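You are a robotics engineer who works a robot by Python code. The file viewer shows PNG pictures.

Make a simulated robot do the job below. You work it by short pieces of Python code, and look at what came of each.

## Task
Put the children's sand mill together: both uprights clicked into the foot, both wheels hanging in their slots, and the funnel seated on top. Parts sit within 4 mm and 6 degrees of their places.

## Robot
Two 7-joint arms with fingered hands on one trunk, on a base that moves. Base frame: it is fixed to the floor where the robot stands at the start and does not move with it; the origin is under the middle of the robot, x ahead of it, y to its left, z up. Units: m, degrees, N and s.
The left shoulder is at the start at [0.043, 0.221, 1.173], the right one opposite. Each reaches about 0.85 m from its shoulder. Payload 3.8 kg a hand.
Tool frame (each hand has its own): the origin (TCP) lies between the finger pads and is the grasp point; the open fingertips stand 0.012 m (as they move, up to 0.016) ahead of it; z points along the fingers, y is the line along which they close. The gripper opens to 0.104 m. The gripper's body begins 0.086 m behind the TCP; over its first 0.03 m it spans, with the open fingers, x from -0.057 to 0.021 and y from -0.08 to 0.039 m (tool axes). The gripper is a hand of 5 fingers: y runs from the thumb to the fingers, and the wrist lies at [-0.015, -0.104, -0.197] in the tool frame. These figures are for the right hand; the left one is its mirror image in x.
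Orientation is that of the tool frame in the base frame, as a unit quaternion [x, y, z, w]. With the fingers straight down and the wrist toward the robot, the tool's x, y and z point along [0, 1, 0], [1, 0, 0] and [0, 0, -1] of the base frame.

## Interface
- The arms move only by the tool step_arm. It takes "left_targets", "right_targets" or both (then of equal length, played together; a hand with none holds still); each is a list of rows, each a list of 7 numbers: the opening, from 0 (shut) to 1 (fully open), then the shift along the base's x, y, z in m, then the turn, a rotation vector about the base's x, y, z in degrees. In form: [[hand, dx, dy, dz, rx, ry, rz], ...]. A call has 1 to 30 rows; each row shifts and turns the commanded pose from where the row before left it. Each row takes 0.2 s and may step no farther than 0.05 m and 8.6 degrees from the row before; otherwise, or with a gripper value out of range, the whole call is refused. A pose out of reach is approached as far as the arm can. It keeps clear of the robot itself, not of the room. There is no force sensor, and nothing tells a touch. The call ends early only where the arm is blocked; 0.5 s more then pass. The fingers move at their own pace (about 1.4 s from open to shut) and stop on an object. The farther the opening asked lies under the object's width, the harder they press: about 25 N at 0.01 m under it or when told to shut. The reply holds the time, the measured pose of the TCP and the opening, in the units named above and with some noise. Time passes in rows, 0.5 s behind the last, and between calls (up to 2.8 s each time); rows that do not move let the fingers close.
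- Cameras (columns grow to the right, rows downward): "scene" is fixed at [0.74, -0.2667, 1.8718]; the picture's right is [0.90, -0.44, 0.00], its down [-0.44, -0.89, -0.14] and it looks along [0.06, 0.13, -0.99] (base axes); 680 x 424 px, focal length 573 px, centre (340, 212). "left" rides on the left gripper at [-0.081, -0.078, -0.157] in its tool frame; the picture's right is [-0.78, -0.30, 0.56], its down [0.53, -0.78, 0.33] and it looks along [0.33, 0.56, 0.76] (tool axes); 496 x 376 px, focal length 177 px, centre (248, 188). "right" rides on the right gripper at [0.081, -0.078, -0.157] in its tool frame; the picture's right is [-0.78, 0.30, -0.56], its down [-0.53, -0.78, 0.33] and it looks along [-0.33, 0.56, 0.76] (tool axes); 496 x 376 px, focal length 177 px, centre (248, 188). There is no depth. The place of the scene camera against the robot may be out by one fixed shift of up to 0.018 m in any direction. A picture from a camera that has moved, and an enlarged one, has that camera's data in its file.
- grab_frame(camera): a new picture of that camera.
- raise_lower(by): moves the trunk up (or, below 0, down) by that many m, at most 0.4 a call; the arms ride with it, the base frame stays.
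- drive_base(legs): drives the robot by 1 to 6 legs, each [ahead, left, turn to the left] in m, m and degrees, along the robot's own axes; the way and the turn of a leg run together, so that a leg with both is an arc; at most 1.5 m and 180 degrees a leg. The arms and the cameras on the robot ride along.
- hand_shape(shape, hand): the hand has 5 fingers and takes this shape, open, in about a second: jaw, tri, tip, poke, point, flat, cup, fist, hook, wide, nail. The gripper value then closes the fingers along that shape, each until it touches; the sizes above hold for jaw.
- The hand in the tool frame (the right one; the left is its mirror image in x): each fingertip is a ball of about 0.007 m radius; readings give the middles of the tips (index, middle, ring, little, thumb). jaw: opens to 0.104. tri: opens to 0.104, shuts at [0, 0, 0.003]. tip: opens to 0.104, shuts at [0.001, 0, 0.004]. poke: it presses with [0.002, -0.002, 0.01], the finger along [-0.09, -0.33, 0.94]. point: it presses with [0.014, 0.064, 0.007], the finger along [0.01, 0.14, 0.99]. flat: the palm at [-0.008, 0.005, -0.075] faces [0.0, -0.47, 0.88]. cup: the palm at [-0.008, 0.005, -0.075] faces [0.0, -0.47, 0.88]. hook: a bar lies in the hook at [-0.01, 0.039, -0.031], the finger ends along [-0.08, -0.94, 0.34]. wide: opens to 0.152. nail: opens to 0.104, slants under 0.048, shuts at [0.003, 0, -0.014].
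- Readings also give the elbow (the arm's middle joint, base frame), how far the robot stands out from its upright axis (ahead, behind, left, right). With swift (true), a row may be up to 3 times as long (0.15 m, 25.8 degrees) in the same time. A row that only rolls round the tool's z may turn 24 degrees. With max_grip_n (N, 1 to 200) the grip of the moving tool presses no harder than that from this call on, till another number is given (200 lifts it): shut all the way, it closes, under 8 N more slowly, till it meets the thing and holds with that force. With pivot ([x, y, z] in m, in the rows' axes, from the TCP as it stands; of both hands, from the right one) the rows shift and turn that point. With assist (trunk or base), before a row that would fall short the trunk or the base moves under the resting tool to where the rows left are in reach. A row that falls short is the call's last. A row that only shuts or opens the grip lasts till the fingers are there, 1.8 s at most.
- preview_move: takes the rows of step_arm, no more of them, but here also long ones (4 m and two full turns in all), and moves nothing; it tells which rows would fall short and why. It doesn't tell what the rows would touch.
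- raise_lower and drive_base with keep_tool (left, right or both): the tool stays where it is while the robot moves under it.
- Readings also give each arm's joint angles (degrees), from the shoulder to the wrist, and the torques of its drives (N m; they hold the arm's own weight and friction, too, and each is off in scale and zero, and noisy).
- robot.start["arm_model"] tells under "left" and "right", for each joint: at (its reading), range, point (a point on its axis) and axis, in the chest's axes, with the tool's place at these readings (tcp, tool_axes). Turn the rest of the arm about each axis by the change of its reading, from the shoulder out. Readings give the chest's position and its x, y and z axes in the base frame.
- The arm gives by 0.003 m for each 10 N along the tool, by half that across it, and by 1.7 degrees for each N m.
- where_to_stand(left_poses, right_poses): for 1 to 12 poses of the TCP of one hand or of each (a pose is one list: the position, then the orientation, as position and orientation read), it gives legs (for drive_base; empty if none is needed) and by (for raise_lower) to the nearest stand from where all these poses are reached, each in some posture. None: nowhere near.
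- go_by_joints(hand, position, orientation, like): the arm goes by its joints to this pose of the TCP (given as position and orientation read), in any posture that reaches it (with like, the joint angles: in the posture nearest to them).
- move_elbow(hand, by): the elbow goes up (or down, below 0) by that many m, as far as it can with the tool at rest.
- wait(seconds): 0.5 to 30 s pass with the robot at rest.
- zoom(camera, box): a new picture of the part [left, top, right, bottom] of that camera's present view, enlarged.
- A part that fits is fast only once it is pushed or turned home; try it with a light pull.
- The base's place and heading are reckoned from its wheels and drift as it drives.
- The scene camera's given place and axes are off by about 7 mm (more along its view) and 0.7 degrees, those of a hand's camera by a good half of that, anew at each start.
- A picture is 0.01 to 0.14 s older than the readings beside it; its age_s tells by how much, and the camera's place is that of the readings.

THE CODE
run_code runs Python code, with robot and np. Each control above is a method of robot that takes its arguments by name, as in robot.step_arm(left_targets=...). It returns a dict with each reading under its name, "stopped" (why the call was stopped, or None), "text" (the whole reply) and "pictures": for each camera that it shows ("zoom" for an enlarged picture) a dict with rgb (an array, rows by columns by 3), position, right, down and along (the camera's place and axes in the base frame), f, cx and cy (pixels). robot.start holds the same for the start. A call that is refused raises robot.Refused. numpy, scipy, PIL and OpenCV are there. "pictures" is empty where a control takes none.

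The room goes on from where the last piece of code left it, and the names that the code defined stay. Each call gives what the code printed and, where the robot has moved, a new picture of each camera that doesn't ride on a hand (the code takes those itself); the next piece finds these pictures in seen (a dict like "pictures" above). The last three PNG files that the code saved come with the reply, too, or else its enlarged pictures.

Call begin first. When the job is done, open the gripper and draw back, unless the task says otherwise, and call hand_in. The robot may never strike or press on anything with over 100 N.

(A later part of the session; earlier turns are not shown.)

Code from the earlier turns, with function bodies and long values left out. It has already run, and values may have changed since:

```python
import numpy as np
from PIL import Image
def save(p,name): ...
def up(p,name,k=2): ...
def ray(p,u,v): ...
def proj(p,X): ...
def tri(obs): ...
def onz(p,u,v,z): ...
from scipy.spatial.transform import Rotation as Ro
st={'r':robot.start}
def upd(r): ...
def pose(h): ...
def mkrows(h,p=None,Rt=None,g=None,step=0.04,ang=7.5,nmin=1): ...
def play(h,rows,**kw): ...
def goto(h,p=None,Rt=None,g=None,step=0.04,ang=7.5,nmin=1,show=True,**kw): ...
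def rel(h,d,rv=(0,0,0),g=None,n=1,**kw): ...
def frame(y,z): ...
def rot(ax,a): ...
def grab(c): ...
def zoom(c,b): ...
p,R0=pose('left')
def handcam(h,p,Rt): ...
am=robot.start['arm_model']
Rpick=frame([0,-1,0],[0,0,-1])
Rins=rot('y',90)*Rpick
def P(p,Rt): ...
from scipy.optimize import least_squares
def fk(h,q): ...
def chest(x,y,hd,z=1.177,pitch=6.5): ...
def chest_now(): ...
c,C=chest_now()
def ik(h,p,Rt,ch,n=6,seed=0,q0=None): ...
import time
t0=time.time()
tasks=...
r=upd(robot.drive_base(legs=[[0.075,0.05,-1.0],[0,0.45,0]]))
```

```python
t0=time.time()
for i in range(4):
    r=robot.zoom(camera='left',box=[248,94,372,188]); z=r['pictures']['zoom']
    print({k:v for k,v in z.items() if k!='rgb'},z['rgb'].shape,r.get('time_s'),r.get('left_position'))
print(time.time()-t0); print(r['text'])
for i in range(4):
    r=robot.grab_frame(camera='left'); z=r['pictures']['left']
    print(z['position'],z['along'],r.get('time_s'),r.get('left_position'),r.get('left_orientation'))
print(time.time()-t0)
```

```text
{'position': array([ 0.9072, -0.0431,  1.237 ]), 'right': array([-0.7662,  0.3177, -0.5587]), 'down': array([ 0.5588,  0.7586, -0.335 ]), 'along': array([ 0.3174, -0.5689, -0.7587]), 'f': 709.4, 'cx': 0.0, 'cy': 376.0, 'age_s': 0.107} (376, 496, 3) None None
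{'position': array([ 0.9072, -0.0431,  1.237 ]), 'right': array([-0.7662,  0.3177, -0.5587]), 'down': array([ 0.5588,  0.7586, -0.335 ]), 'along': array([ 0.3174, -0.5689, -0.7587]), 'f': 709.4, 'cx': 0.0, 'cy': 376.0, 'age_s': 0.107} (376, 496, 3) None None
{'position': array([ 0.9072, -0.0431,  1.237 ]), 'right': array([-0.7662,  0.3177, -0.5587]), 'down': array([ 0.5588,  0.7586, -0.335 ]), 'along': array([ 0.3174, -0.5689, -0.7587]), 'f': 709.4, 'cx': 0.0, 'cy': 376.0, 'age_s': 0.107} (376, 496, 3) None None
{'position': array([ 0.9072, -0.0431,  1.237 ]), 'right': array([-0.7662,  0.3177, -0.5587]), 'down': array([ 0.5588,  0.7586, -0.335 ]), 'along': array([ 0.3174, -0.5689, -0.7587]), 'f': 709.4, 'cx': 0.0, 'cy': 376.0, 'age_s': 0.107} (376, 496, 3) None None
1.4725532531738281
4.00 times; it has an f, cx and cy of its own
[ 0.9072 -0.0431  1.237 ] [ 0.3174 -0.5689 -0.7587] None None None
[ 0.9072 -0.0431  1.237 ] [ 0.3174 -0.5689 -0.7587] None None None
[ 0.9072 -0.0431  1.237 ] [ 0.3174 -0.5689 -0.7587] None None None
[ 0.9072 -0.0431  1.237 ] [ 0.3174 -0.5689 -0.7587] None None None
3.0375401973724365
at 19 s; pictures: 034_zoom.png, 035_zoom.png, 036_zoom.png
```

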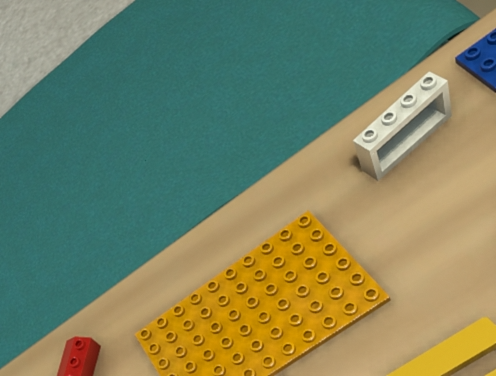

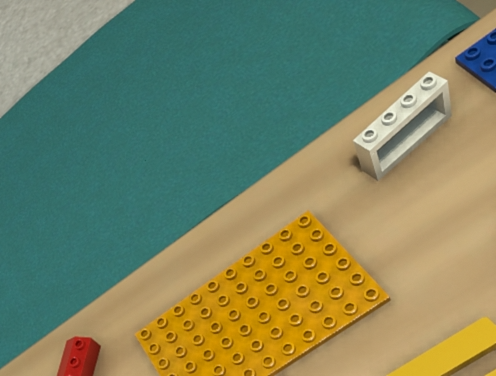

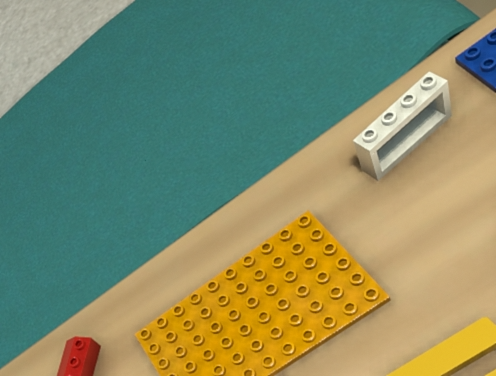

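```python
import cv2,os,pickle
os.makedirs('v',exist_ok=True)
def mosaic(c,k=4,tiles=None):
    W,H=(680,424) if c=='scene' else (496,376)
    w,h=W//k,H//k
    img=np.zeros((H*k,W*k,3),np.uint8)
    for j in range(k):
        for i in range(k):
            if tiles is not None and (i,j) not in tiles: continue
            z=zoom(c,[i*w,j*h,(i+1)*w,(j+1)*h]); img[j*H:(j+1)*H,i*W:(i+1)*W]=z['rgb']
    p=dict(z); p['rgb']=img; p['cx']=W*k/2; p['cy']=H*k/2; p['cam']=c
    if c!='scene':
        p['tp'],p['tR']=pose(c); p['q']=st['r'][c+'_joint angles']
    return p
V=[]
def view(c):
    upd(robot.wait(seconds=0.5))
    skip={'left':[(0,2),(0,3)],'right':[(3,2),(3,3)],'scene':[]}[c]
    p=mosaic(c,4,[(i,j) for i in range(4) for j in range(4) if (i,j) not in skip]); V.append(p)
    Image.fromarray(p['rgb']).save(f'v/{len(V)-1}.jpg',quality=92); return p
def sheet(ps,name,w=660,cols=3):
    ims=[Image.fromarray(p['rgb'] if isinstance(p,dict) else p) for p in ps]
    ims=[im.resize((w,int(im.height*w/im.width)),Image.LANCZOS) for im in ims]
    h=max(im.height for im in ims); rows=(len(ims)+cols-1)//cols
    s=Image.new('RGB',(w*min(cols,len(ims)),h*rows))
    for i,im in enumerate(ims): s.paste(im,((i%cols)*w,(i//cols)*h))
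    s.save(name)
view('left')
for p,Rt in [([0.88,-0.15,0.95],Rpick),([0.80,-0.10,0.95],rot('z',-30)*Rpick),([0.78,-0.2,0.93],rot('z',25)*Rpick),([0.80,-0.2,0.97],rot('y',30)*rot('x',15)*Rpick),([0.72,-0.23,0.96],rot('y',60)*Rpick)]:
    goto('left',p,Rt); view('left')
sheet(V,'sheet.png')
```

```text
left at [ 0.8787 -0.1514  0.9464] err [-1.3 -1.4 -3.6] [ 0.1 -0.1 -0.2] w 0.104 q [69.3, 73.9, -67.2, 132.7, 49.9, -74.0, 62.9]
left at [ 0.7997 -0.0991  0.9504] err [-0.3  0.9  0.4] [0.1 0.2 0.1] w 0.104 q [71.1, 72.1, -69.4, 138.9, 58.4, -64.2, 42.3]
left at [ 0.7782 -0.2003  0.9324] err [-1.8 -0.3  2.4] [ 0.4 -0.   0.3] w 0.104 q [73.2, 40.2, -72.5, 114.4, 37.5, -101.8, 90.6]
left at [ 0.804  -0.2009  0.9696] err [ 4.  -0.9 -0.4] [-0.2  0.3 -0.2] w 0.104 q [63.8, 61.3, -55.2, 109.2, 82.1, -63.1, 49.2]
left at [ 0.7185 -0.2303  0.9603] err [-1.5 -0.3  0.3] [ 0.2 -0.2  0.3] w 0.104 q [48.2, 57.6, -54.5, 111.2, 67.6, -25.3, 68.2]
at 30 s; pictures: scene, sheet.png
```

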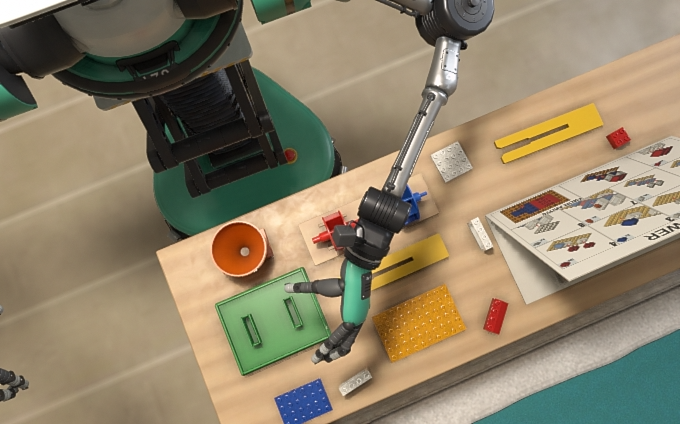

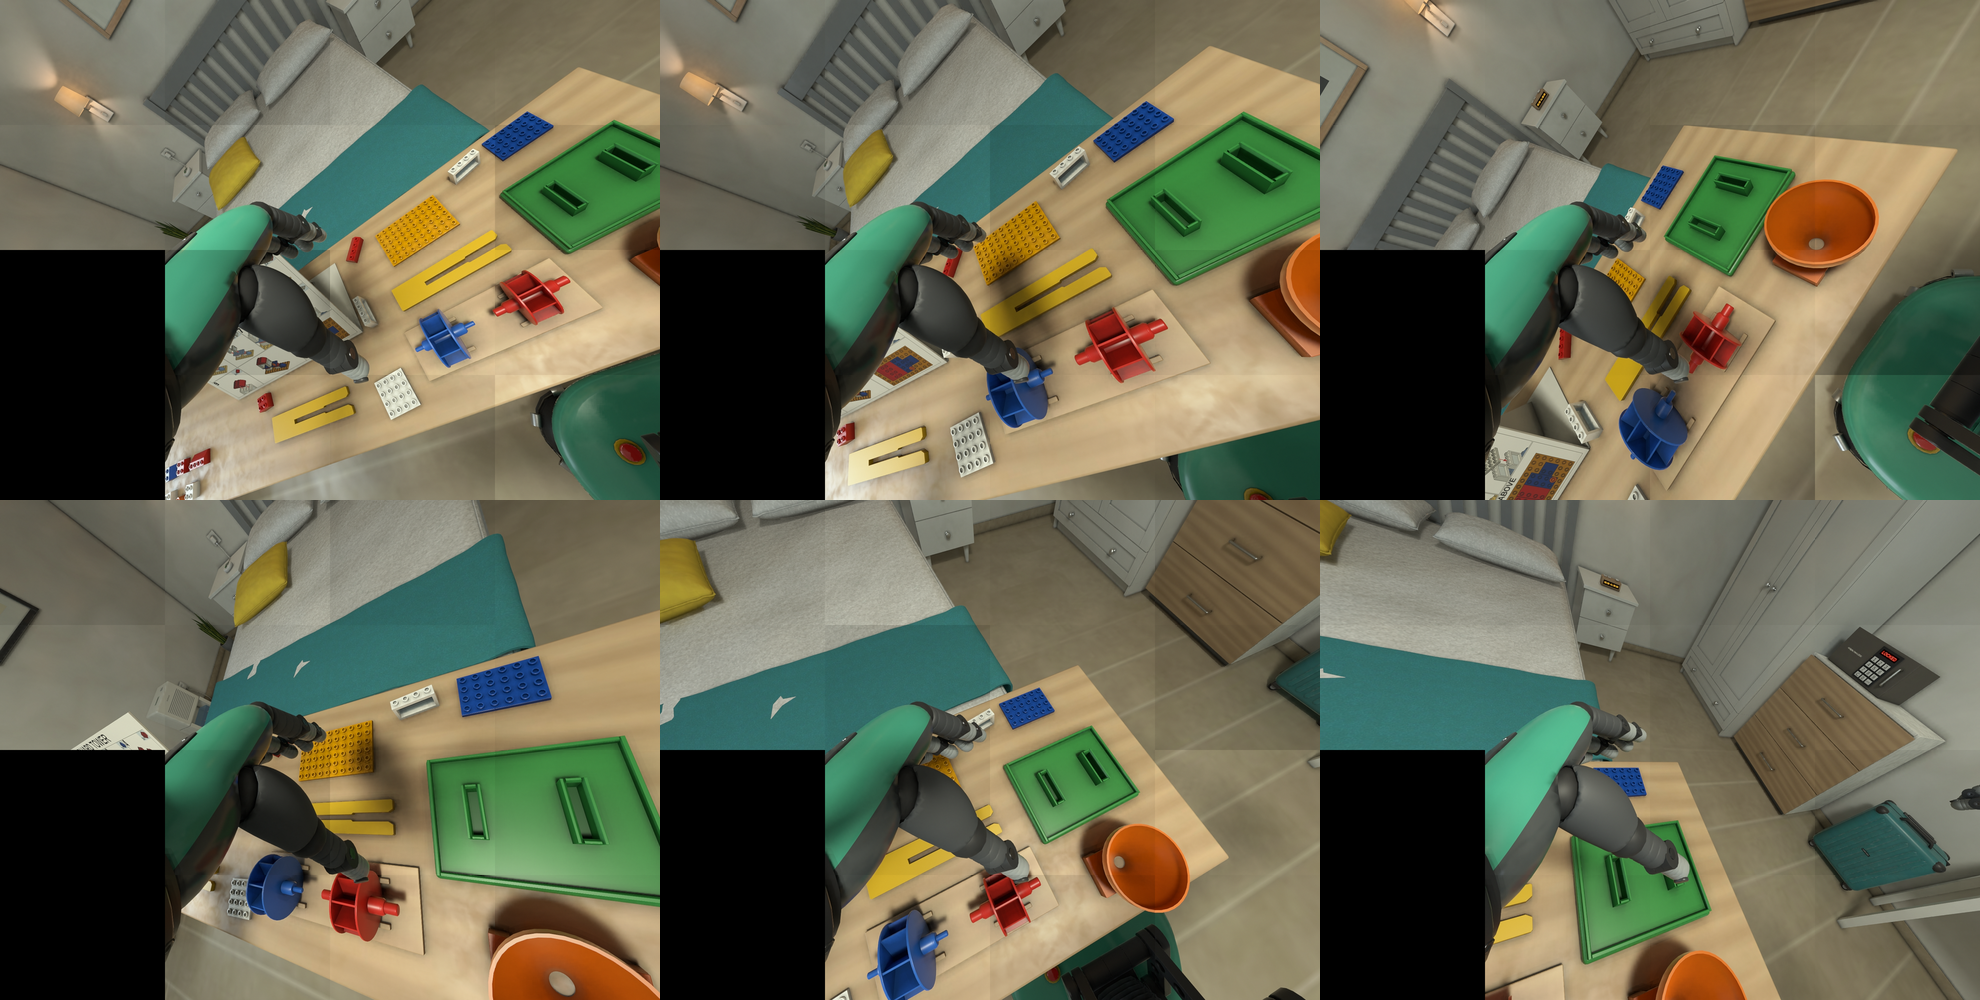

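```python
n0=len(V)
for p,Rt in [([0.80,-0.25,0.90],rot('x',-15)*Rpick),([0.95,-0.15,0.92],rot('y',-20)*rot('z',10)*Rpick),([1.25,-0.12,0.95],Rpick)]:
    goto('left',p,Rt); view('left')
goto('left',[1.1,-0.08,1.05],Rpick)
for p,Rt in [([0.42,-0.15,0.95],Rpick),([0.52,-0.22,0.92],rot('z',-25)*Rpick),([0.55,-0.15,0.98],rot('z',30)*Rpick),([0.62,-0.25,0.93],rot('x',-15)*Rpick),([0.50,-0.22,0.95],rot('y',-35)*Rpick),([0.45,-0.15,0.95],rot('y',15)*rot('z',15)*Rpick)]:
    goto('right',p,Rt); view('right')
sheet(V[n0:],'sheet.png')
```

```text
left at [ 0.7999 -0.2489  0.9016] err [-0.1  1.1  1.6] [-0.3 -0.2 -0.3] w 0.104 q [57.4, 50.4, -65.3, 116.7, 18.1, -71.1, 68.3]
left at [ 0.9505 -0.1489  0.9207] err [0.5 1.1 0.7] [ 0.3 -0.2  0.1] w 0.104 q [58.8, 69.8, -63.5, 131.8, 30.3, -93.2, 62.4]
left at [ 1.2494 -0.1208  0.9486] err [-0.6 -0.8 -1.4] [0.1 0.1 0. ] w 0.104 q [60.4, 108.4, -68.3, 95.0, 109.7, -40.3, -15.8]
left at [ 1.101  -0.0791  1.0472] err [ 1.   0.9 -2.8] [0.  0.1 0.1] w 0.104 q [62.4, 123.1, -53.0, 127.1, 99.8, -48.8, 14.9]
right at [ 0.4227 -0.1504  0.9529] err [ 2.7 -0.4  2.9] [-0.1 -0.1 -0.3] w 0.1033 q [-25.1, 124.5, 20.4, 129.2, 61.7, -42.4, 77.1]
right at [ 0.5187 -0.2201  0.9165] err [-1.3 -0.1 -3.5] [ 0.2 -0.   0.4] w 0.1033 q [-57.1, 147.1, 51.0, 109.6, 63.7, -66.2, 106.7]
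right at [ 0.5484 -0.1501  0.9818] err [-1.6 -0.1  1.8] [-0.6  0.1 -0.1] w 0.1033 q [-44.9, 128.3, 49.0, 125.3, 75.4, -40.6, 47.8]
right at [ 0.6096 -0.2319  0.9396] err [-10.4  18.1   9.6] [2.7 0.6 5.4] w 0.1034 q [-66.0, 146.8, 60.9, 113.1, 41.3, -58.7, 94.3]
right at [ 0.5024 -0.2189  0.9521] err [2.4 1.1 2.1] [-0.1  0.1 -0.4] w 0.1034 q [-47.3, 122.5, 35.5, 112.0, 86.5, -13.8, 65.0]
right at [ 0.4498 -0.1496  0.9472] err [-0.2  0.4 -2.8] [-0. -0. -0.] w 0.1034 q [-32.5, 133.9, 29.2, 128.3, 63.1, -47.5, 65.2]
at 52 s; pictures: scene, sheet.png
```

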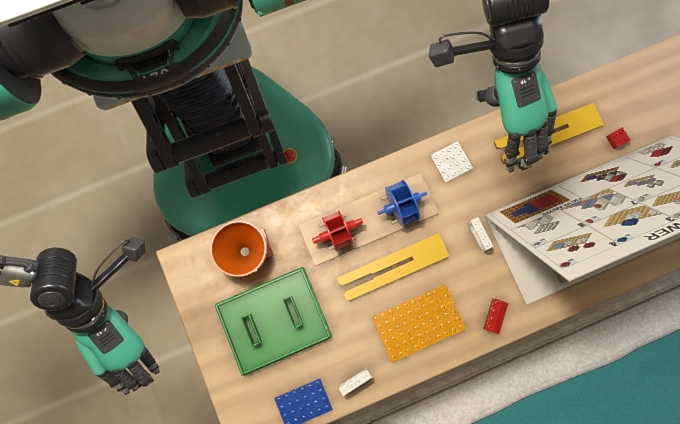

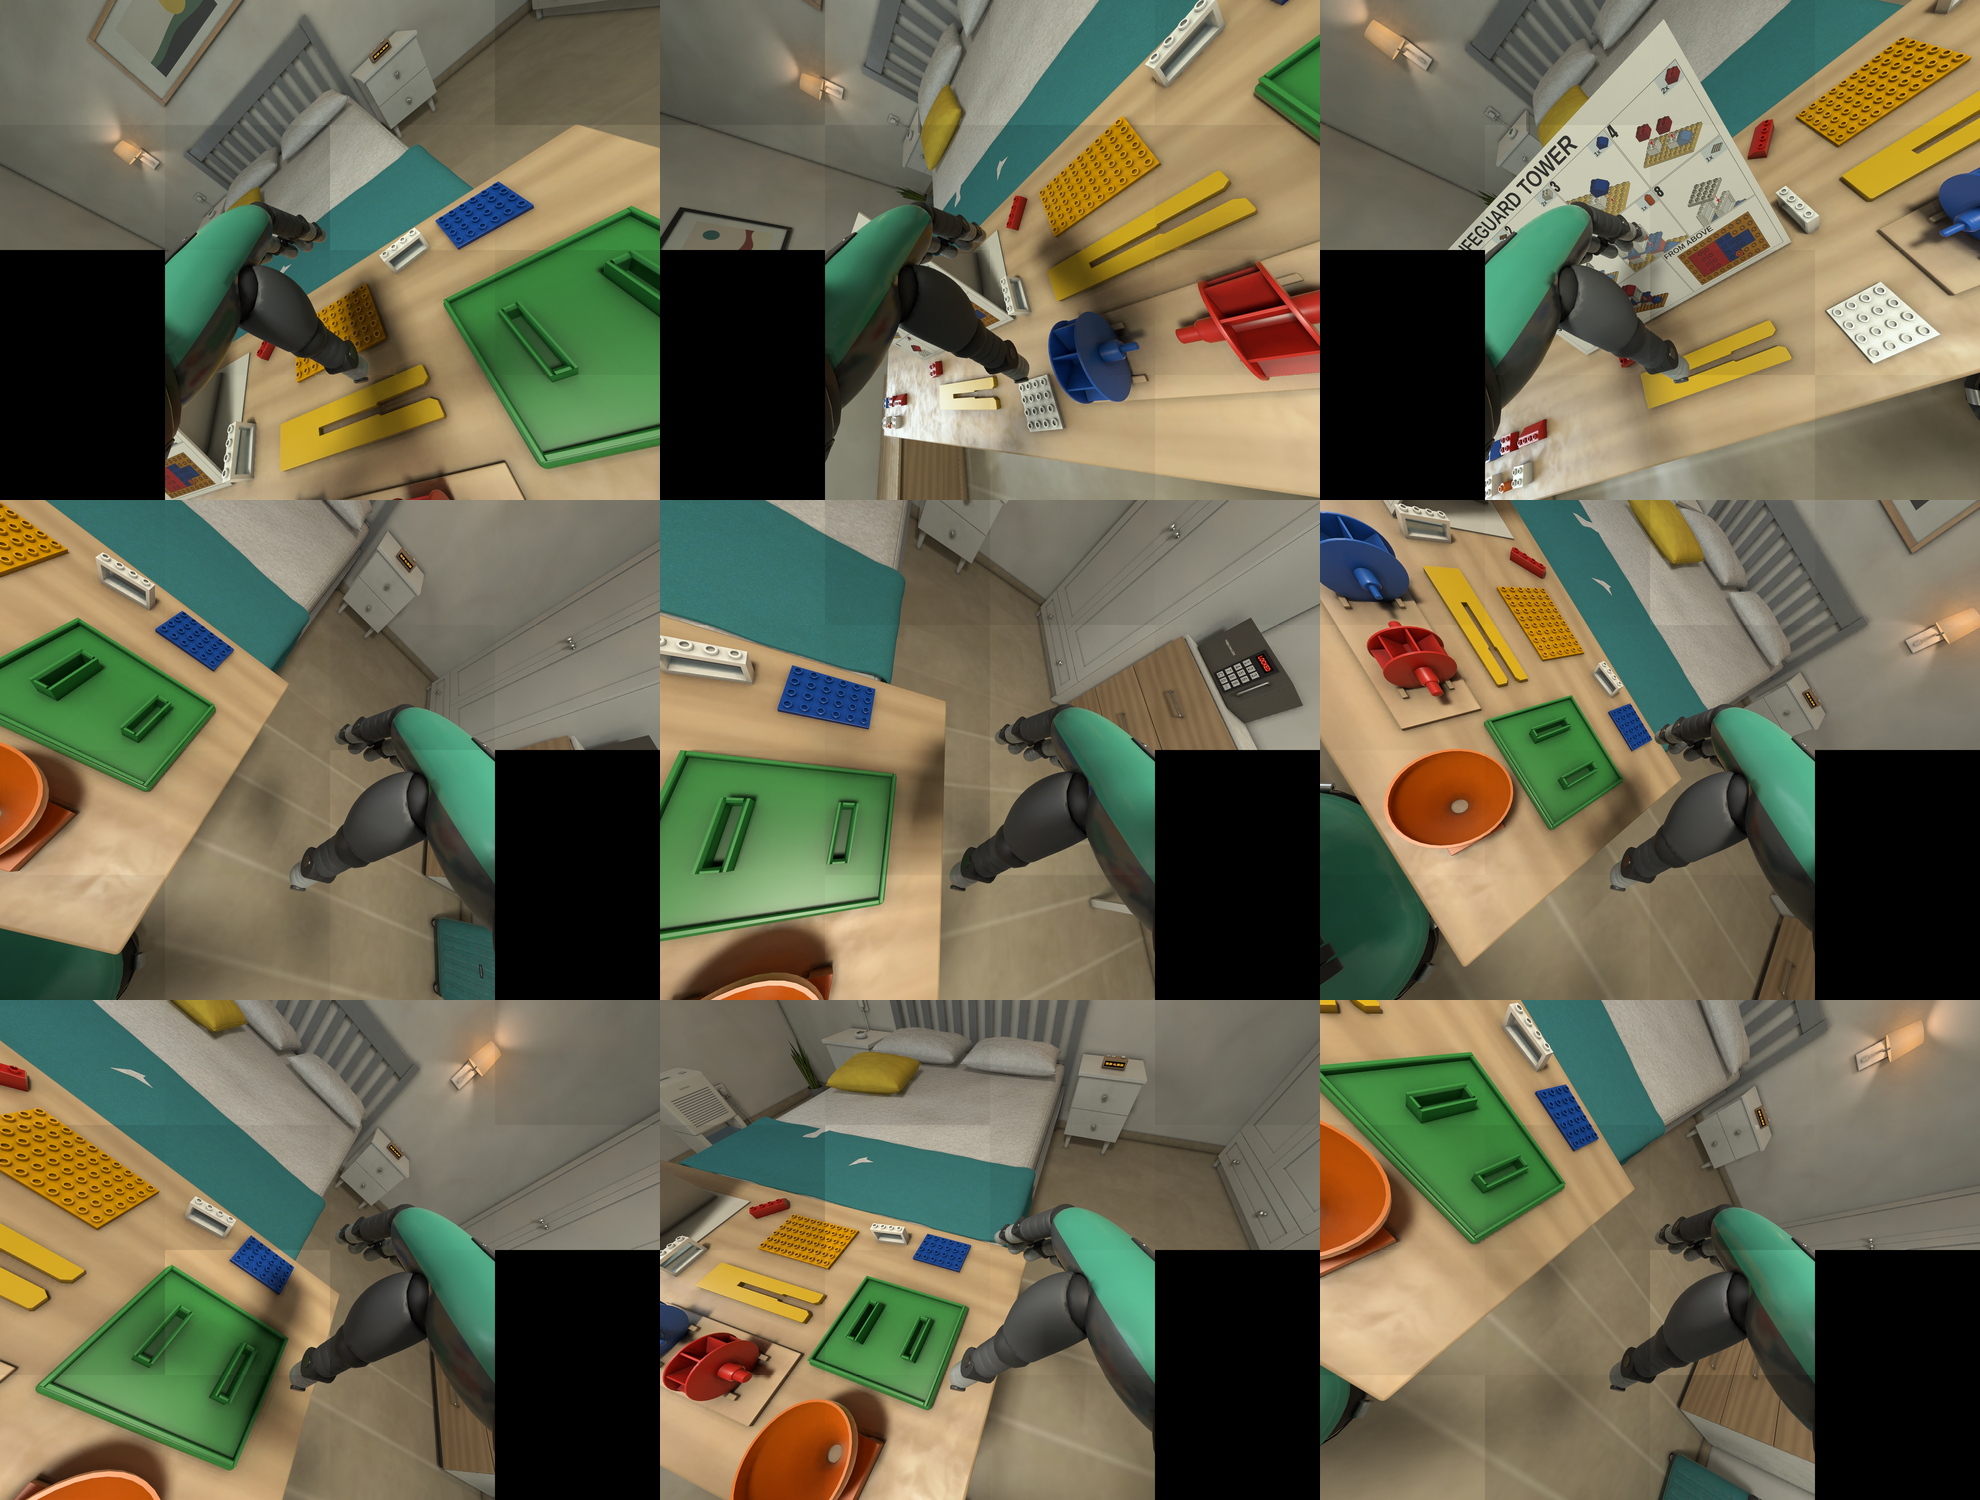

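```python
def rectify(p,z=0.745,x0=0.4,x1=1.45,y0=-0.5,y1=0.02,res=0.0005):
    xs=np.arange(x0,x1,res);ys=np.arange(y1,y0,-res)
    X,Y=np.meshgrid(xs,ys);Pw=np.stack([X,Y,np.full_like(X,z)],-1)
    uv=proj(p,Pw); dep=(Pw-p['position'])@p['along']; uv[dep<0.02]=-10
    uv=(uv-0.5).astype(np.float32)
    return cv2.remap(p['rgb'],uv[...,0],uv[...,1],cv2.INTER_LINEAR),uv
polyL=np.array([(0,376),(250,376),(330,310),(390,295),(500,335),(500,400),(440,410),(480,470),(570,530),(565,590),(490,575),(370,515),(290,610),(270,752),(0,752)])*2
def handmask(c):
    m=np.full((1504,1984),255,np.uint8); cv2.fillPoly(m,[polyL.astype(np.int32)],0); m[752:,:505]=0
    m=cv2.erode(m,np.ones((21,21),np.uint8))
    return m if c=='left' else m[:,::-1].copy()
HM={c:handmask(c) for c in('left','right')}
sift=cv2.SIFT_create(nfeatures=4000,contrastThreshold=0.015)
def feats(p):
    out=[]
    im,uv=rectify(p)
    m=cv2.remap(HM[p['cam']],uv[...,0],uv[...,1],cv2.INTER_NEAREST) if p['cam']!='scene' else None
    k,d=sift.detectAndCompute(cv2.cvtColor(im,cv2.COLOR_RGB2GRAY),m)
    xy=np.array([kk.pt for kk in k]);Pw=np.c_[0.4+xy[:,0]*0.0005,0.02-xy[:,1]*0.0005,np.full(len(xy),0.745)]
    out.append((proj(p,Pw),d,Pw))
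    k,d=sift.detectAndCompute(cv2.cvtColor(p['rgb'],cv2.COLOR_RGB2GRAY),HM.get(p['cam']))
    out.append((np.array([kk.pt for kk in k])+0.5-0.25,d,None))
    return out
t0=time.time()
F=[feats(p) for p in V]
print([(len(f[0][0]),len(f[1][0])) for f in F],time.time()-t0)
def rays(p,uv):
    d=p['along']+np.outer((uv[:,0]-p['cx'])/p['f'],p['right'])+np.outer((uv[:,1]-p['cy'])/p['f'],p['down'])
    return d/np.linalg.norm(d,axis=1,keepdims=True)
bf=cv2.BFMatcher()
def match(pa,pb,fa,fb,gate=0.008):
    res=[]
    for t in (0,1):
        ua,da,Pa=fa[t];ub,db,Pb=fb[t]
        mask=None
        if t==0: mask=(np.linalg.norm(Pa[:,None,:2]-Pb[None,:,:2],axis=2)<gate).astype(np.uint8)
        ms=bf.knnMatch(da,db,k=2,mask=mask)
        g=[(m[0].queryIdx,m[0].trainIdx) for m in ms if len(m)>=1 and m[0].distance<(200 if t==0 else 220) and (len(m)<2 or m[0].distance<(0.75 if t==0 else 0.65)*m[1].distance)]
        if not g: continue
        g=np.array(g);a=ua[g[:,0]];b=ub[g[:,1]]
        ra,rb=rays(pa,a),rays(pb,b);bl=pb['position']-pa['position']
        n=np.cross(bl,ra);n/=np.linalg.norm(n,axis=1,keepdims=True)
        ok=np.abs((n*rb).sum(1))<0.025
        res.append(np.c_[a[ok],b[ok],np.full(ok.sum(),t)])
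    return np.concatenate(res) if res else np.zeros((0,5))
M={}
for i in range(len(V)):
    for j in range(i+1,len(V)):
        M[i,j]=match(V[i],V[j],F[i],F[j])
print({k:(int((v[:,4]==0).sum()),int((v[:,4]==1).sum())) for k,v in M.items()},time.time()-t0)
```

```text
[(2530, 3200), (2257, 3211), (1710, 3139), (1471, 3290), (1122, 3408), (288, 3440), (1112, 3211), (1792, 3343), (3155, 3263), (962, 3059), (606, 2211), (2341, 3556), (1378, 3553), (2555, 3572), (836, 2984)] 49.73461151123047
{(0, 1): (308, 188), (0, 2): (84, 38), (0, 3): (84, 28), (0, 4): (110, 42), (0, 5): (46, 28), (0, 6): (87, 65), (0, 7): (114, 45), (0, 8): (62, 82), (0, 9): (59, 19), (0, 10): (38, 9), (0, 11): (99, 52), (0, 12): (88, 37), (0, 13): (80, 33), (0, 14): (44, 16), (1, 2): (174, 97), (1, 3): (92, 65), (1, 4): (99, 29), (1, 5): (36, 26), (1, 6): (146, 136), (1, 7): (248, 104), (1, 8): (43, 44), (1, 9): (79, 38), (1, 10): (23, 14), (1, 11): (112, 65), (1, 12): (113, 65), (1, 13): (61, 61), (1, 14): (59, 21), (2, 3): (36, 10), (2, 4): (85, 66), (2, 5): (45, 111), (2, 6): (72, 145), (2, 7): (32, 17), (2, 8): (14, 24), (2, 9): (27, 104), (2, 10): (27, 41), (2, 11): (60, 165), (2, 12): (46, 182), (2, 13): (28, 86), (2, 14): (41, 120), (3, 4): (68, 13), (3, 5): (19, 4), (3, 6): (73, 77), (3, 7): (41, 70), (3, 8): (8, 10), (3, 9): (41, 73), (3, 10): (117, 29), (3, 11): (82, 144), (3, 12): (153, 58), (3, 13): (75, 213), (3, 14): (35, 41), (4, 5): (100, 163), (4, 6): (45, 18), (4, 7): (9, 3), (4, 8): (3, 0), (4, 9): (31, 31), (4, 10): (41, 38), (4, 11): (29, 33), (4, 12): (63, 22), (4, 13): (38, 41), (4, 14): (17, 17), (5, 6): (29, 57), (5, 7): (1, 20), (5, 8): (0, 0), (5, 9): (14, 182), (5, 10): (8, 142), (5, 11): (6, 64), (5, 12): (15, 212), (5, 13): (15, 29), (5, 14): (11, 158), (6, 7): (29, 81),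 (6, 8): (13, 17), (6, 9): (72, 175), (6, 10): (33, 49), (6, 11): (130, 129), (6, 12): (142, 214), (6, 13): (47, 84), (6, 14): (60, 179), (7, 8): (82, 25), (7, 9): (15, 53), (7, 10): (10, 5), (7, 11): (115, 90), (7, 12): (104, 121), (7, 13): (57, 41), (7, 14): (6, 61), (8, 9): (9, 0), (8, 10): (1, 1), (8, 11): (64, 3), (8, 12): (64, 2), (8, 13): (23, 7), (8, 14): (0, 0), (9, 10): (57, 103), (9, 11): (151, 141), (9, 12): (97, 246), (9, 13): (172, 122), (9, 14): (224, 573), (10, 11): (48, 11), (10, 12): (41, 60), (10, 13): (61, 20), (10, 14): (43, 74), (11, 12): (246, 307), (11, 13): (224, 263), (11, 14): (195, 125), (12, 13): (96, 92), (12, 14): (56, 296), (13, 14): (59, 78)} 105.91517567634583
at 52 s; pictures: none, as the robot has not moved
```

```python
CAL={'left':np.zeros(6),'right':np.zeros(6),'scene':np.zeros(6)}
def corr(p,x=None,dv=None):
    x=CAL[p['cam']] if x is None else x
    x=x if dv is None else x+dv
    B=np.stack([p['right'],p['down'],p['along']],1)
    U,_,Vt=np.linalg.svd(B);B=U@Vt
    q=dict(p); q['position']=p['position']+B@x[:3]*0.001
    B2=B@Ro.from_rotvec(x[3:],degrees=True).as_matrix()
    q['right'],q['down'],q['along']=B2.T
    return q
def epi(pa,pb,m):
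    ra,rb=rays(pa,m[:,:2]),rays(pb,m[:,2:4]);bl=pb['position']-pa['position'];bl=bl/np.linalg.norm(bl)
    na=np.cross(bl,ra);nb=np.cross(bl,rb)
    return (na*rb).sum(1)/np.sqrt((na**2).sum(1)+(nb**2).sum(1))*709
nV=len(V)
def fun(x,MM,free,sp=(0.3,0.05)):
    Ps=[corr(p,x[:6] if p['cam']=='left' else x[6:12],x[12+6*i:18+6*i] if free else None) for i,p in enumerate(V[:nV])]
    r=[epi(Ps[i],Ps[j],m)/0.7 for (i,j),m in MM.items() if len(m)]
    pr=[x[:12]/np.array(([4]*3+[0.5]*3)*2)]
    if free: pr.append(x[12:]/np.array(([sp[0]]*3+[sp[1]]*3)*nV))
    return np.concatenate(r),np.concatenate(pr)
def solve(x0,MM,free,sc,sp=(0.3,0.05)):
    def f(x):
        a,b=fun(x,MM,free,sp); return np.r_[np.sign(a)*sc*np.sqrt(np.log1p((a/sc)**2))*0.3,b]
    return least_squares(f,x0,max_nfev=25)
s=solve(np.zeros(12),M,False,4);print(s.x,np.median(np.abs(fun(np.zeros(12),M,False)[0])),np.median(np.abs(fun(s.x,M,False)[0])))
s1=solve(s.x,M,False,1.5);print(s1.x,np.median(np.abs(fun(s1.x,M,False)[0])))
s2=solve(np.r_[s1.x,np.zeros(6*nV)],M,True,1.0);print(s2.x[:12],np.median(np.abs(fun(s2.x,M,True)[0])))
print(s2.x[12:].reshape(-1,6)); print(np.sqrt(np.diag(np.linalg.inv(s2.jac.T@s2.jac)))[:12])
```

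```text
[ 2.2104  3.321  -1.9047  0.3981 -0.1714 -0.1706 -1.6085  0.5055  3.5848  0.2989 -0.038  -0.177 ] 2.016899239962483 0.8867983837214356
[ 2.1637  3.4386 -2.3674  0.3877 -0.1627 -0.1709 -1.6813  0.6461  3.579   0.2963 -0.0418 -0.177 ] 0.8679014272189832
[ 2.1126  3.0187 -1.8191  0.3705 -0.1205 -0.194  -1.7885  0.5448  4.5954  0.3086 -0.0475 -0.1654] 0.3112173990300871
[[-0.1996  0.1674  0.0754  0.0276 -0.0505  0.0159]
 [ 0.0453  0.3082  0.4276 -0.0368 -0.0783  0.0415]
 [-0.2098 -0.5061 -0.1051  0.0317 -0.0231 -0.0313]
 [ 0.0601 -0.0865 -0.111  -0.0282  0.0345  0.0027]
 [ 0.5361  0.1515 -0.2218 -0.018   0.1108  0.0147]
 [-0.0415 -0.0648  0.0386  0.0348 -0.0201 -0.021 ]
 [ 0.1467  0.3129 -0.3872 -0.0131  0.0323 -0.0272]
 [-0.3707 -0.3905  0.3407 -0.0003  0.0363  0.0227]
 [ 0.0452  0.1248 -0.0675  0.0059 -0.0431 -0.0199]
 [-0.1885 -0.1288 -0.0729 -0.0254 -0.018  -0.0264]
 [-0.1207  0.0054 -0.0601  0.0254 -0.0425 -0.0221]
 [ 0.1594  0.2045  0.1354 -0.0197 -0.0034 -0.034 ]
 [-0.0807 -0.2673  0.3122 -0.0967  0.0054  0.0485]
 [ 0.3384  0.3106 -0.0466  0.0335  0.0483  0.0018]
 [-0.118  -0.1213 -0.2421  0.0859  0.0098  0.0306]]
[0.37   0.4214 0.3941 0.0384 0.0443 0.035  0.3675 0.4355 0.4524 0.043  0.0441 0.0411]
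at 52 s; pictures: none, as the robot has not moved
```

```python
CAL['left']=s2.x[:6].copy();CAL['right']=s2.x[6:12].copy()
W=[corr(p,None,s2.x[12+6*i:18+6*i]) for i,p in enumerate(V)]
PT=[]
for (i,j),m in M.items():
    m=m[m[:,4]==0]
    if len(m)==0: continue
    e=np.abs(epi(W[i],W[j],m))
    for mm in m[e<0.7]:
        ra,rb=ray(W[i],*mm[:2])[1],ray(W[j],*mm[2:4])[1]
        if np.degrees(np.arccos(ra@rb))>12: PT.append(np.r_[tri([(W[i],*mm[:2]),(W[j],*mm[2:4])])[0],i,j])
PT=np.array(PT);h,e=np.histogram(PT[:,2],np.arange(0.73,0.775,0.001));print([(round(a,3),int(b)) for a,b in zip(e,h)])
from PIL import ImageDraw
def look(p,X,size=0.1,N=660,upv=(0,0,1)):
    # virtual camera at the same place, aimed at X
    X=np.asarray(X,float);a=X-p['position'];d=np.linalg.norm(a);a/=d
    r=np.cross(a,upv);r/=np.linalg.norm(r);dn=np.cross(a,r)
    q=dict(position=p['position'],right=r,down=dn,along=a,f=N*d/size,cx=N/2,cy=N/2)
    u,v=np.meshgrid(np.arange(N)+.5,np.arange(N)+.5)
    D=a+((u-N/2)/q['f'])[...,None]*r+((v-N/2)/q['f'])[...,None]*dn
    uv=(proj(p,p['position']+D)-0.5).astype(np.float32); uv[D@p['along']<=0]=-10
    q['rgb']=cv2.remap(p['rgb'],uv[...,0],uv[...,1],cv2.INTER_CUBIC); return q
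def draw(p,lines,col=(255,0,255),pts=()):
    im=np.ascontiguousarray(p['rgb'].copy())
    for l in lines:
        uv=proj(p,np.array(l,float))-0.5
        cv2.polylines(im,[np.round(uv*16).astype(np.int32)],False,col,1,cv2.LINE_AA,4)
    for x in pts:
        uv=proj(p,x)-0.5; cv2.circle(im,tuple(np.round(uv*16).astype(int).tolist()),3*16,col,1,cv2.LINE_AA,4)
    q=dict(p);q['rgb']=im;return q
A=[look(W[i],[0.65,-0.24,0.76],0.1,upv=(0,-1,1)) for i in (3,6,10,12,9,13)]
sheet(A,'a.png')
B=[look(W[i],[0.86,-0.25,0.75],0.26,990,upv=(0,-1,1)) for i in (6,7)]
sheet(B,'b.png',990,2)
```

```text
[(np.float64(0.73), 4), (np.float64(0.731), 6), (np.float64(0.732), 7), (np.float64(0.733), 4), (np.float64(0.734), 11), (np.float64(0.735), 18), (np.float64(0.736), 25), (np.float64(0.737), 22), (np.float64(0.738), 36), (np.float64(0.739), 56), (np.float64(0.74), 50), (np.float64(0.741), 55), (np.float64(0.742), 55), (np.float64(0.743), 76), (np.float64(0.744), 95), (np.float64(0.745), 177), (np.float64(0.746), 278), (np.float64(0.747), 237), (np.float64(0.748), 216), (np.float64(0.749), 225), (np.float64(0.75), 180), (np.float64(0.751), 145), (np.float64(0.752), 78), (np.float64(0.753), 34), (np.float64(0.754), 29), (np.float64(0.755), 29), (np.float64(0.756), 30), (np.float64(0.757), 21), (np.float64(0.758), 11), (np.float64(0.759), 18), (np.float64(0.76), 22), (np.float64(0.761), 20), (np.float64(0.762), 16), (np.float64(0.763), 8), (np.float64(0.764), 3), (np.float64(0.765), 3), (np.float64(0.766), 3), (np.float64(0.767), 0), (np.float64(0.768), 1), (np.float64(0.769), 1), (np.float64(0.77), 2), (np.float64(0.771), 3), (np.float64(0.772), 1), (np.float64(0.773), 1), (np.float64(0.774), 1)]
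at 52 s; pictures: a.png, b.png
```

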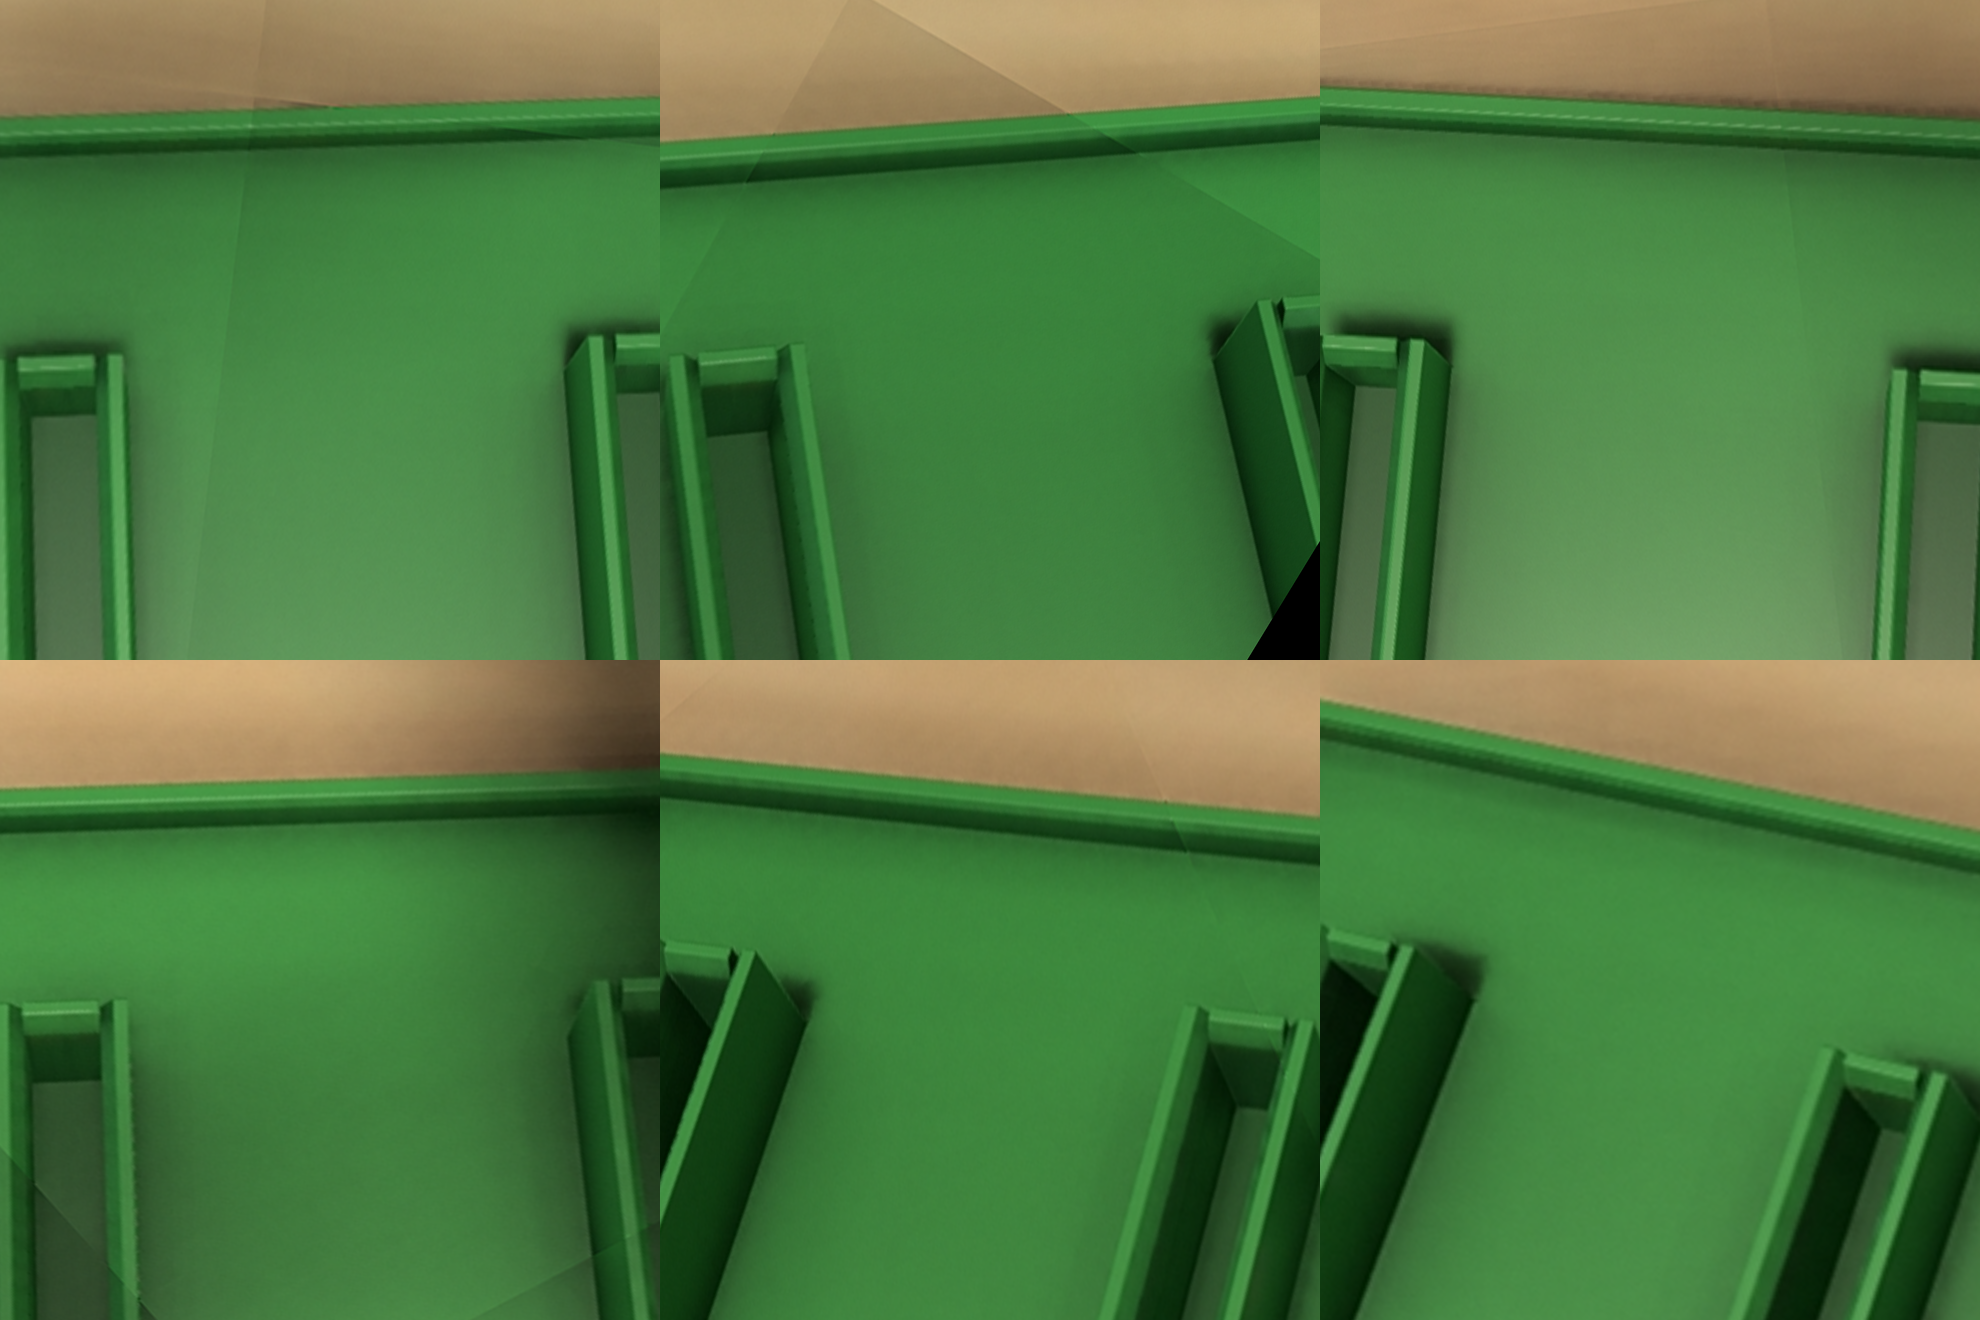

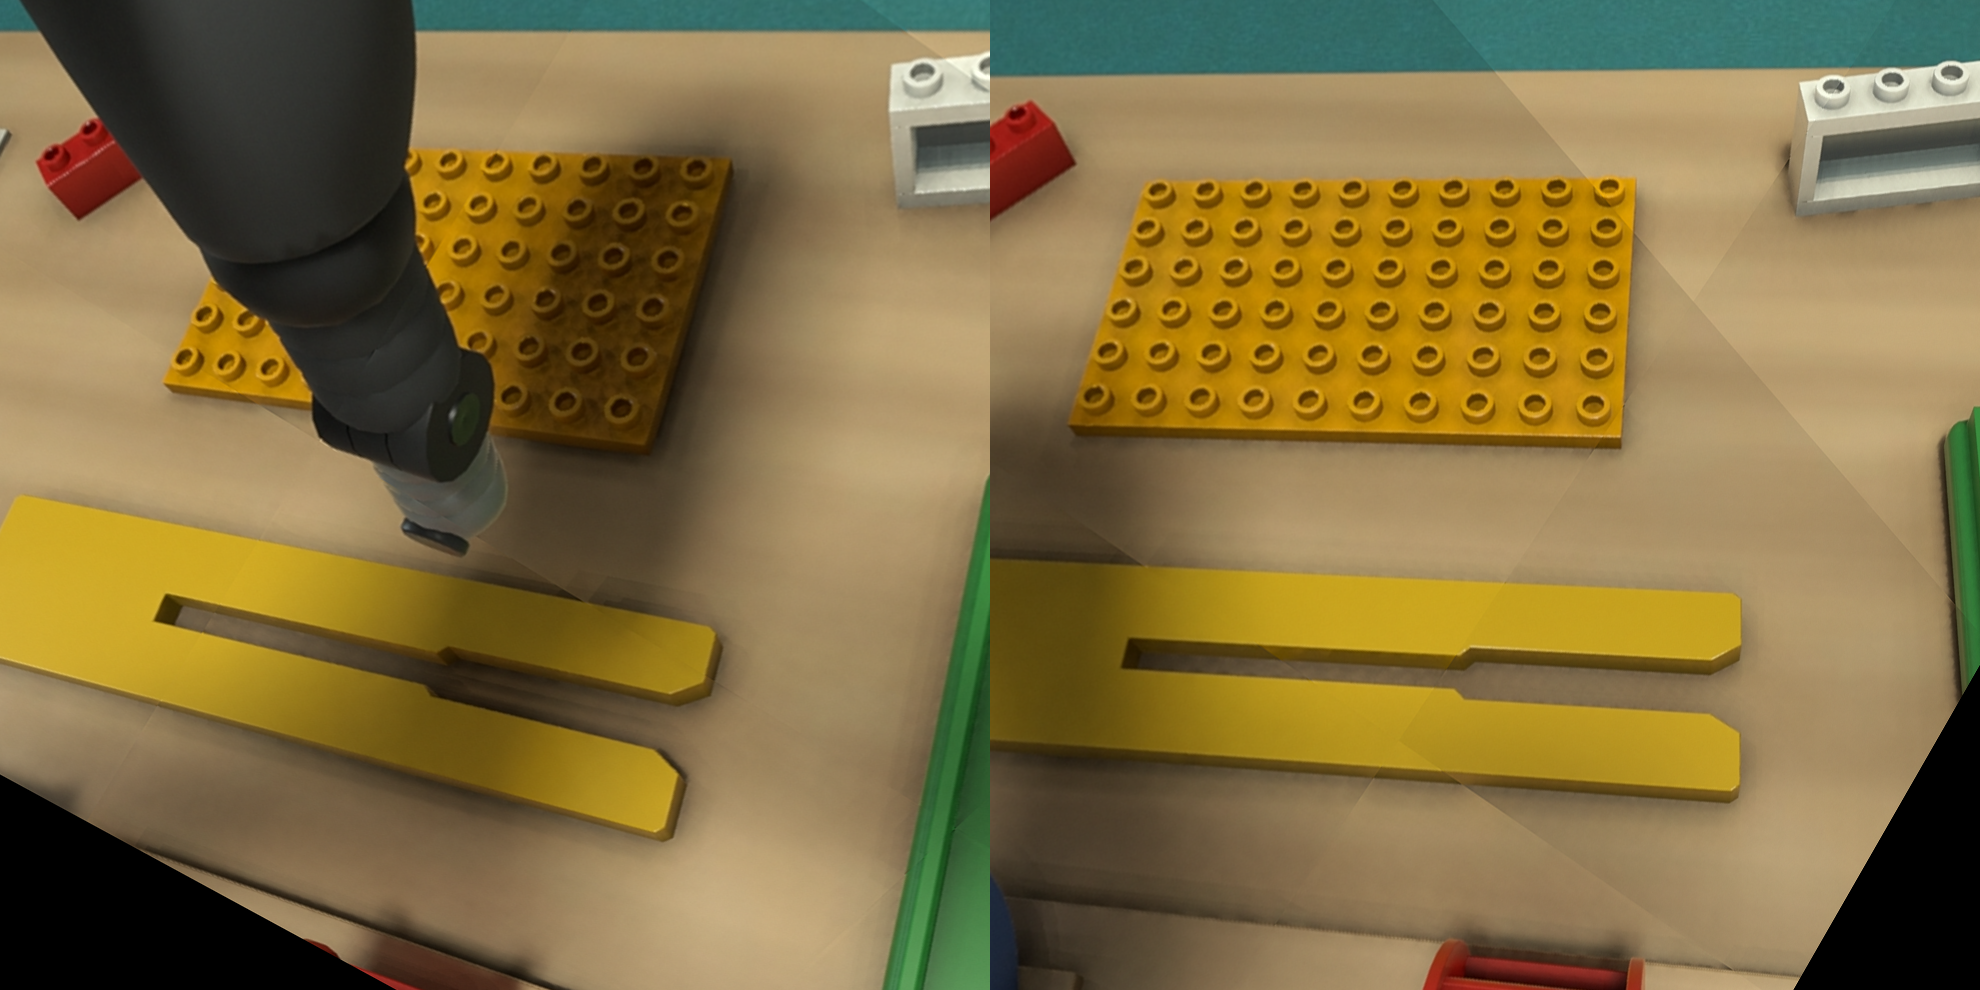

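```python
def T(ps,cs,w=660,cols=3):
    obs=[]
    for u,v in cs:
        i=int(u//w)+cols*int(v//w); obs.append((ps[i],u%w,v%w))
    return tri(obs)
print(T(A,[(122,354),(803,344),(1424,340),(127,1000),(755,951),(1415,947)]))
print(T(A,[(588,336),(1257,301),(1893,369),(595,981),(1186,1006),(1824,1047)]))
print(T(A,[(565,369),(1213,356),(569,1037)]))
print(T(A,[(1451,366),(806,1020),(1474,998)]))
for cs in [[(165,594),(1128,638)],[(153,620),(1121,668)],[(656,832),(1728,789)],[(664,841),(1730,802)],[(650,453),(1620,448)],[(647,440),(1620,435)]]:
    print(T(B,cs,990,2))
A=[look(W[i],[0.652,-0.215,0.76],0.14,upv=(0,-1,1)) for i in (3,4,10,12,9,13)]
sheet(A,'a.png')
B=[look(W[i],[0.91,-0.23,0.75],0.26,990,upv=(0,-1,1)) for i in (6,7,11,0)]
sheet(B,'b.png',990,2)
```

```text
(array([ 0.6809, -0.2334,  0.7772]), [[0.1, 1.0], [1.0, 1.0], [0.5, 1.0], [-2.4, -2.4], [0.5, -0.7], [0.3, 0.3]])
(array([ 0.6136, -0.2334,  0.7769]), [[1.7, 1.4], [1.2, 1.5], [0.7, 0.4], [-3.8, -0.9], [-0.7, -1.5], [1.4, -0.7]])
(array([ 0.6131, -0.2342,  0.7527]), [[1.6, -0.4], [1.7, 4.4], [-3.0, -4.1]])
(array([ 0.6809, -0.2335,  0.7545]), [[0.1, -0.3], [-0.5, -0.1], [0.3, 0.4]])
(array([ 0.9481, -0.2044,  0.7477]), [[0.1, 0.3], [-0.1, -0.3]])
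(array([ 0.9476, -0.1961,  0.7483]), [[0.3, 1.0], [-0.4, -1.1]])
(array([ 0.7956, -0.1773,  0.7457]), [[0.0, 0.0], [-0.0, -0.0]])
(array([ 0.7949, -0.1767,  0.739 ]), [[0.3, 1.3], [-0.5, -1.2]])
(array([ 0.8266, -0.2743,  0.7379]), [[0.3, 1.3], [-0.4, -1.3]])
(array([ 0.8266, -0.2753,  0.7429]), [[0.4, 1.7], [-0.5, -1.6]])
at 52 s; pictures: a.png, b.png
```

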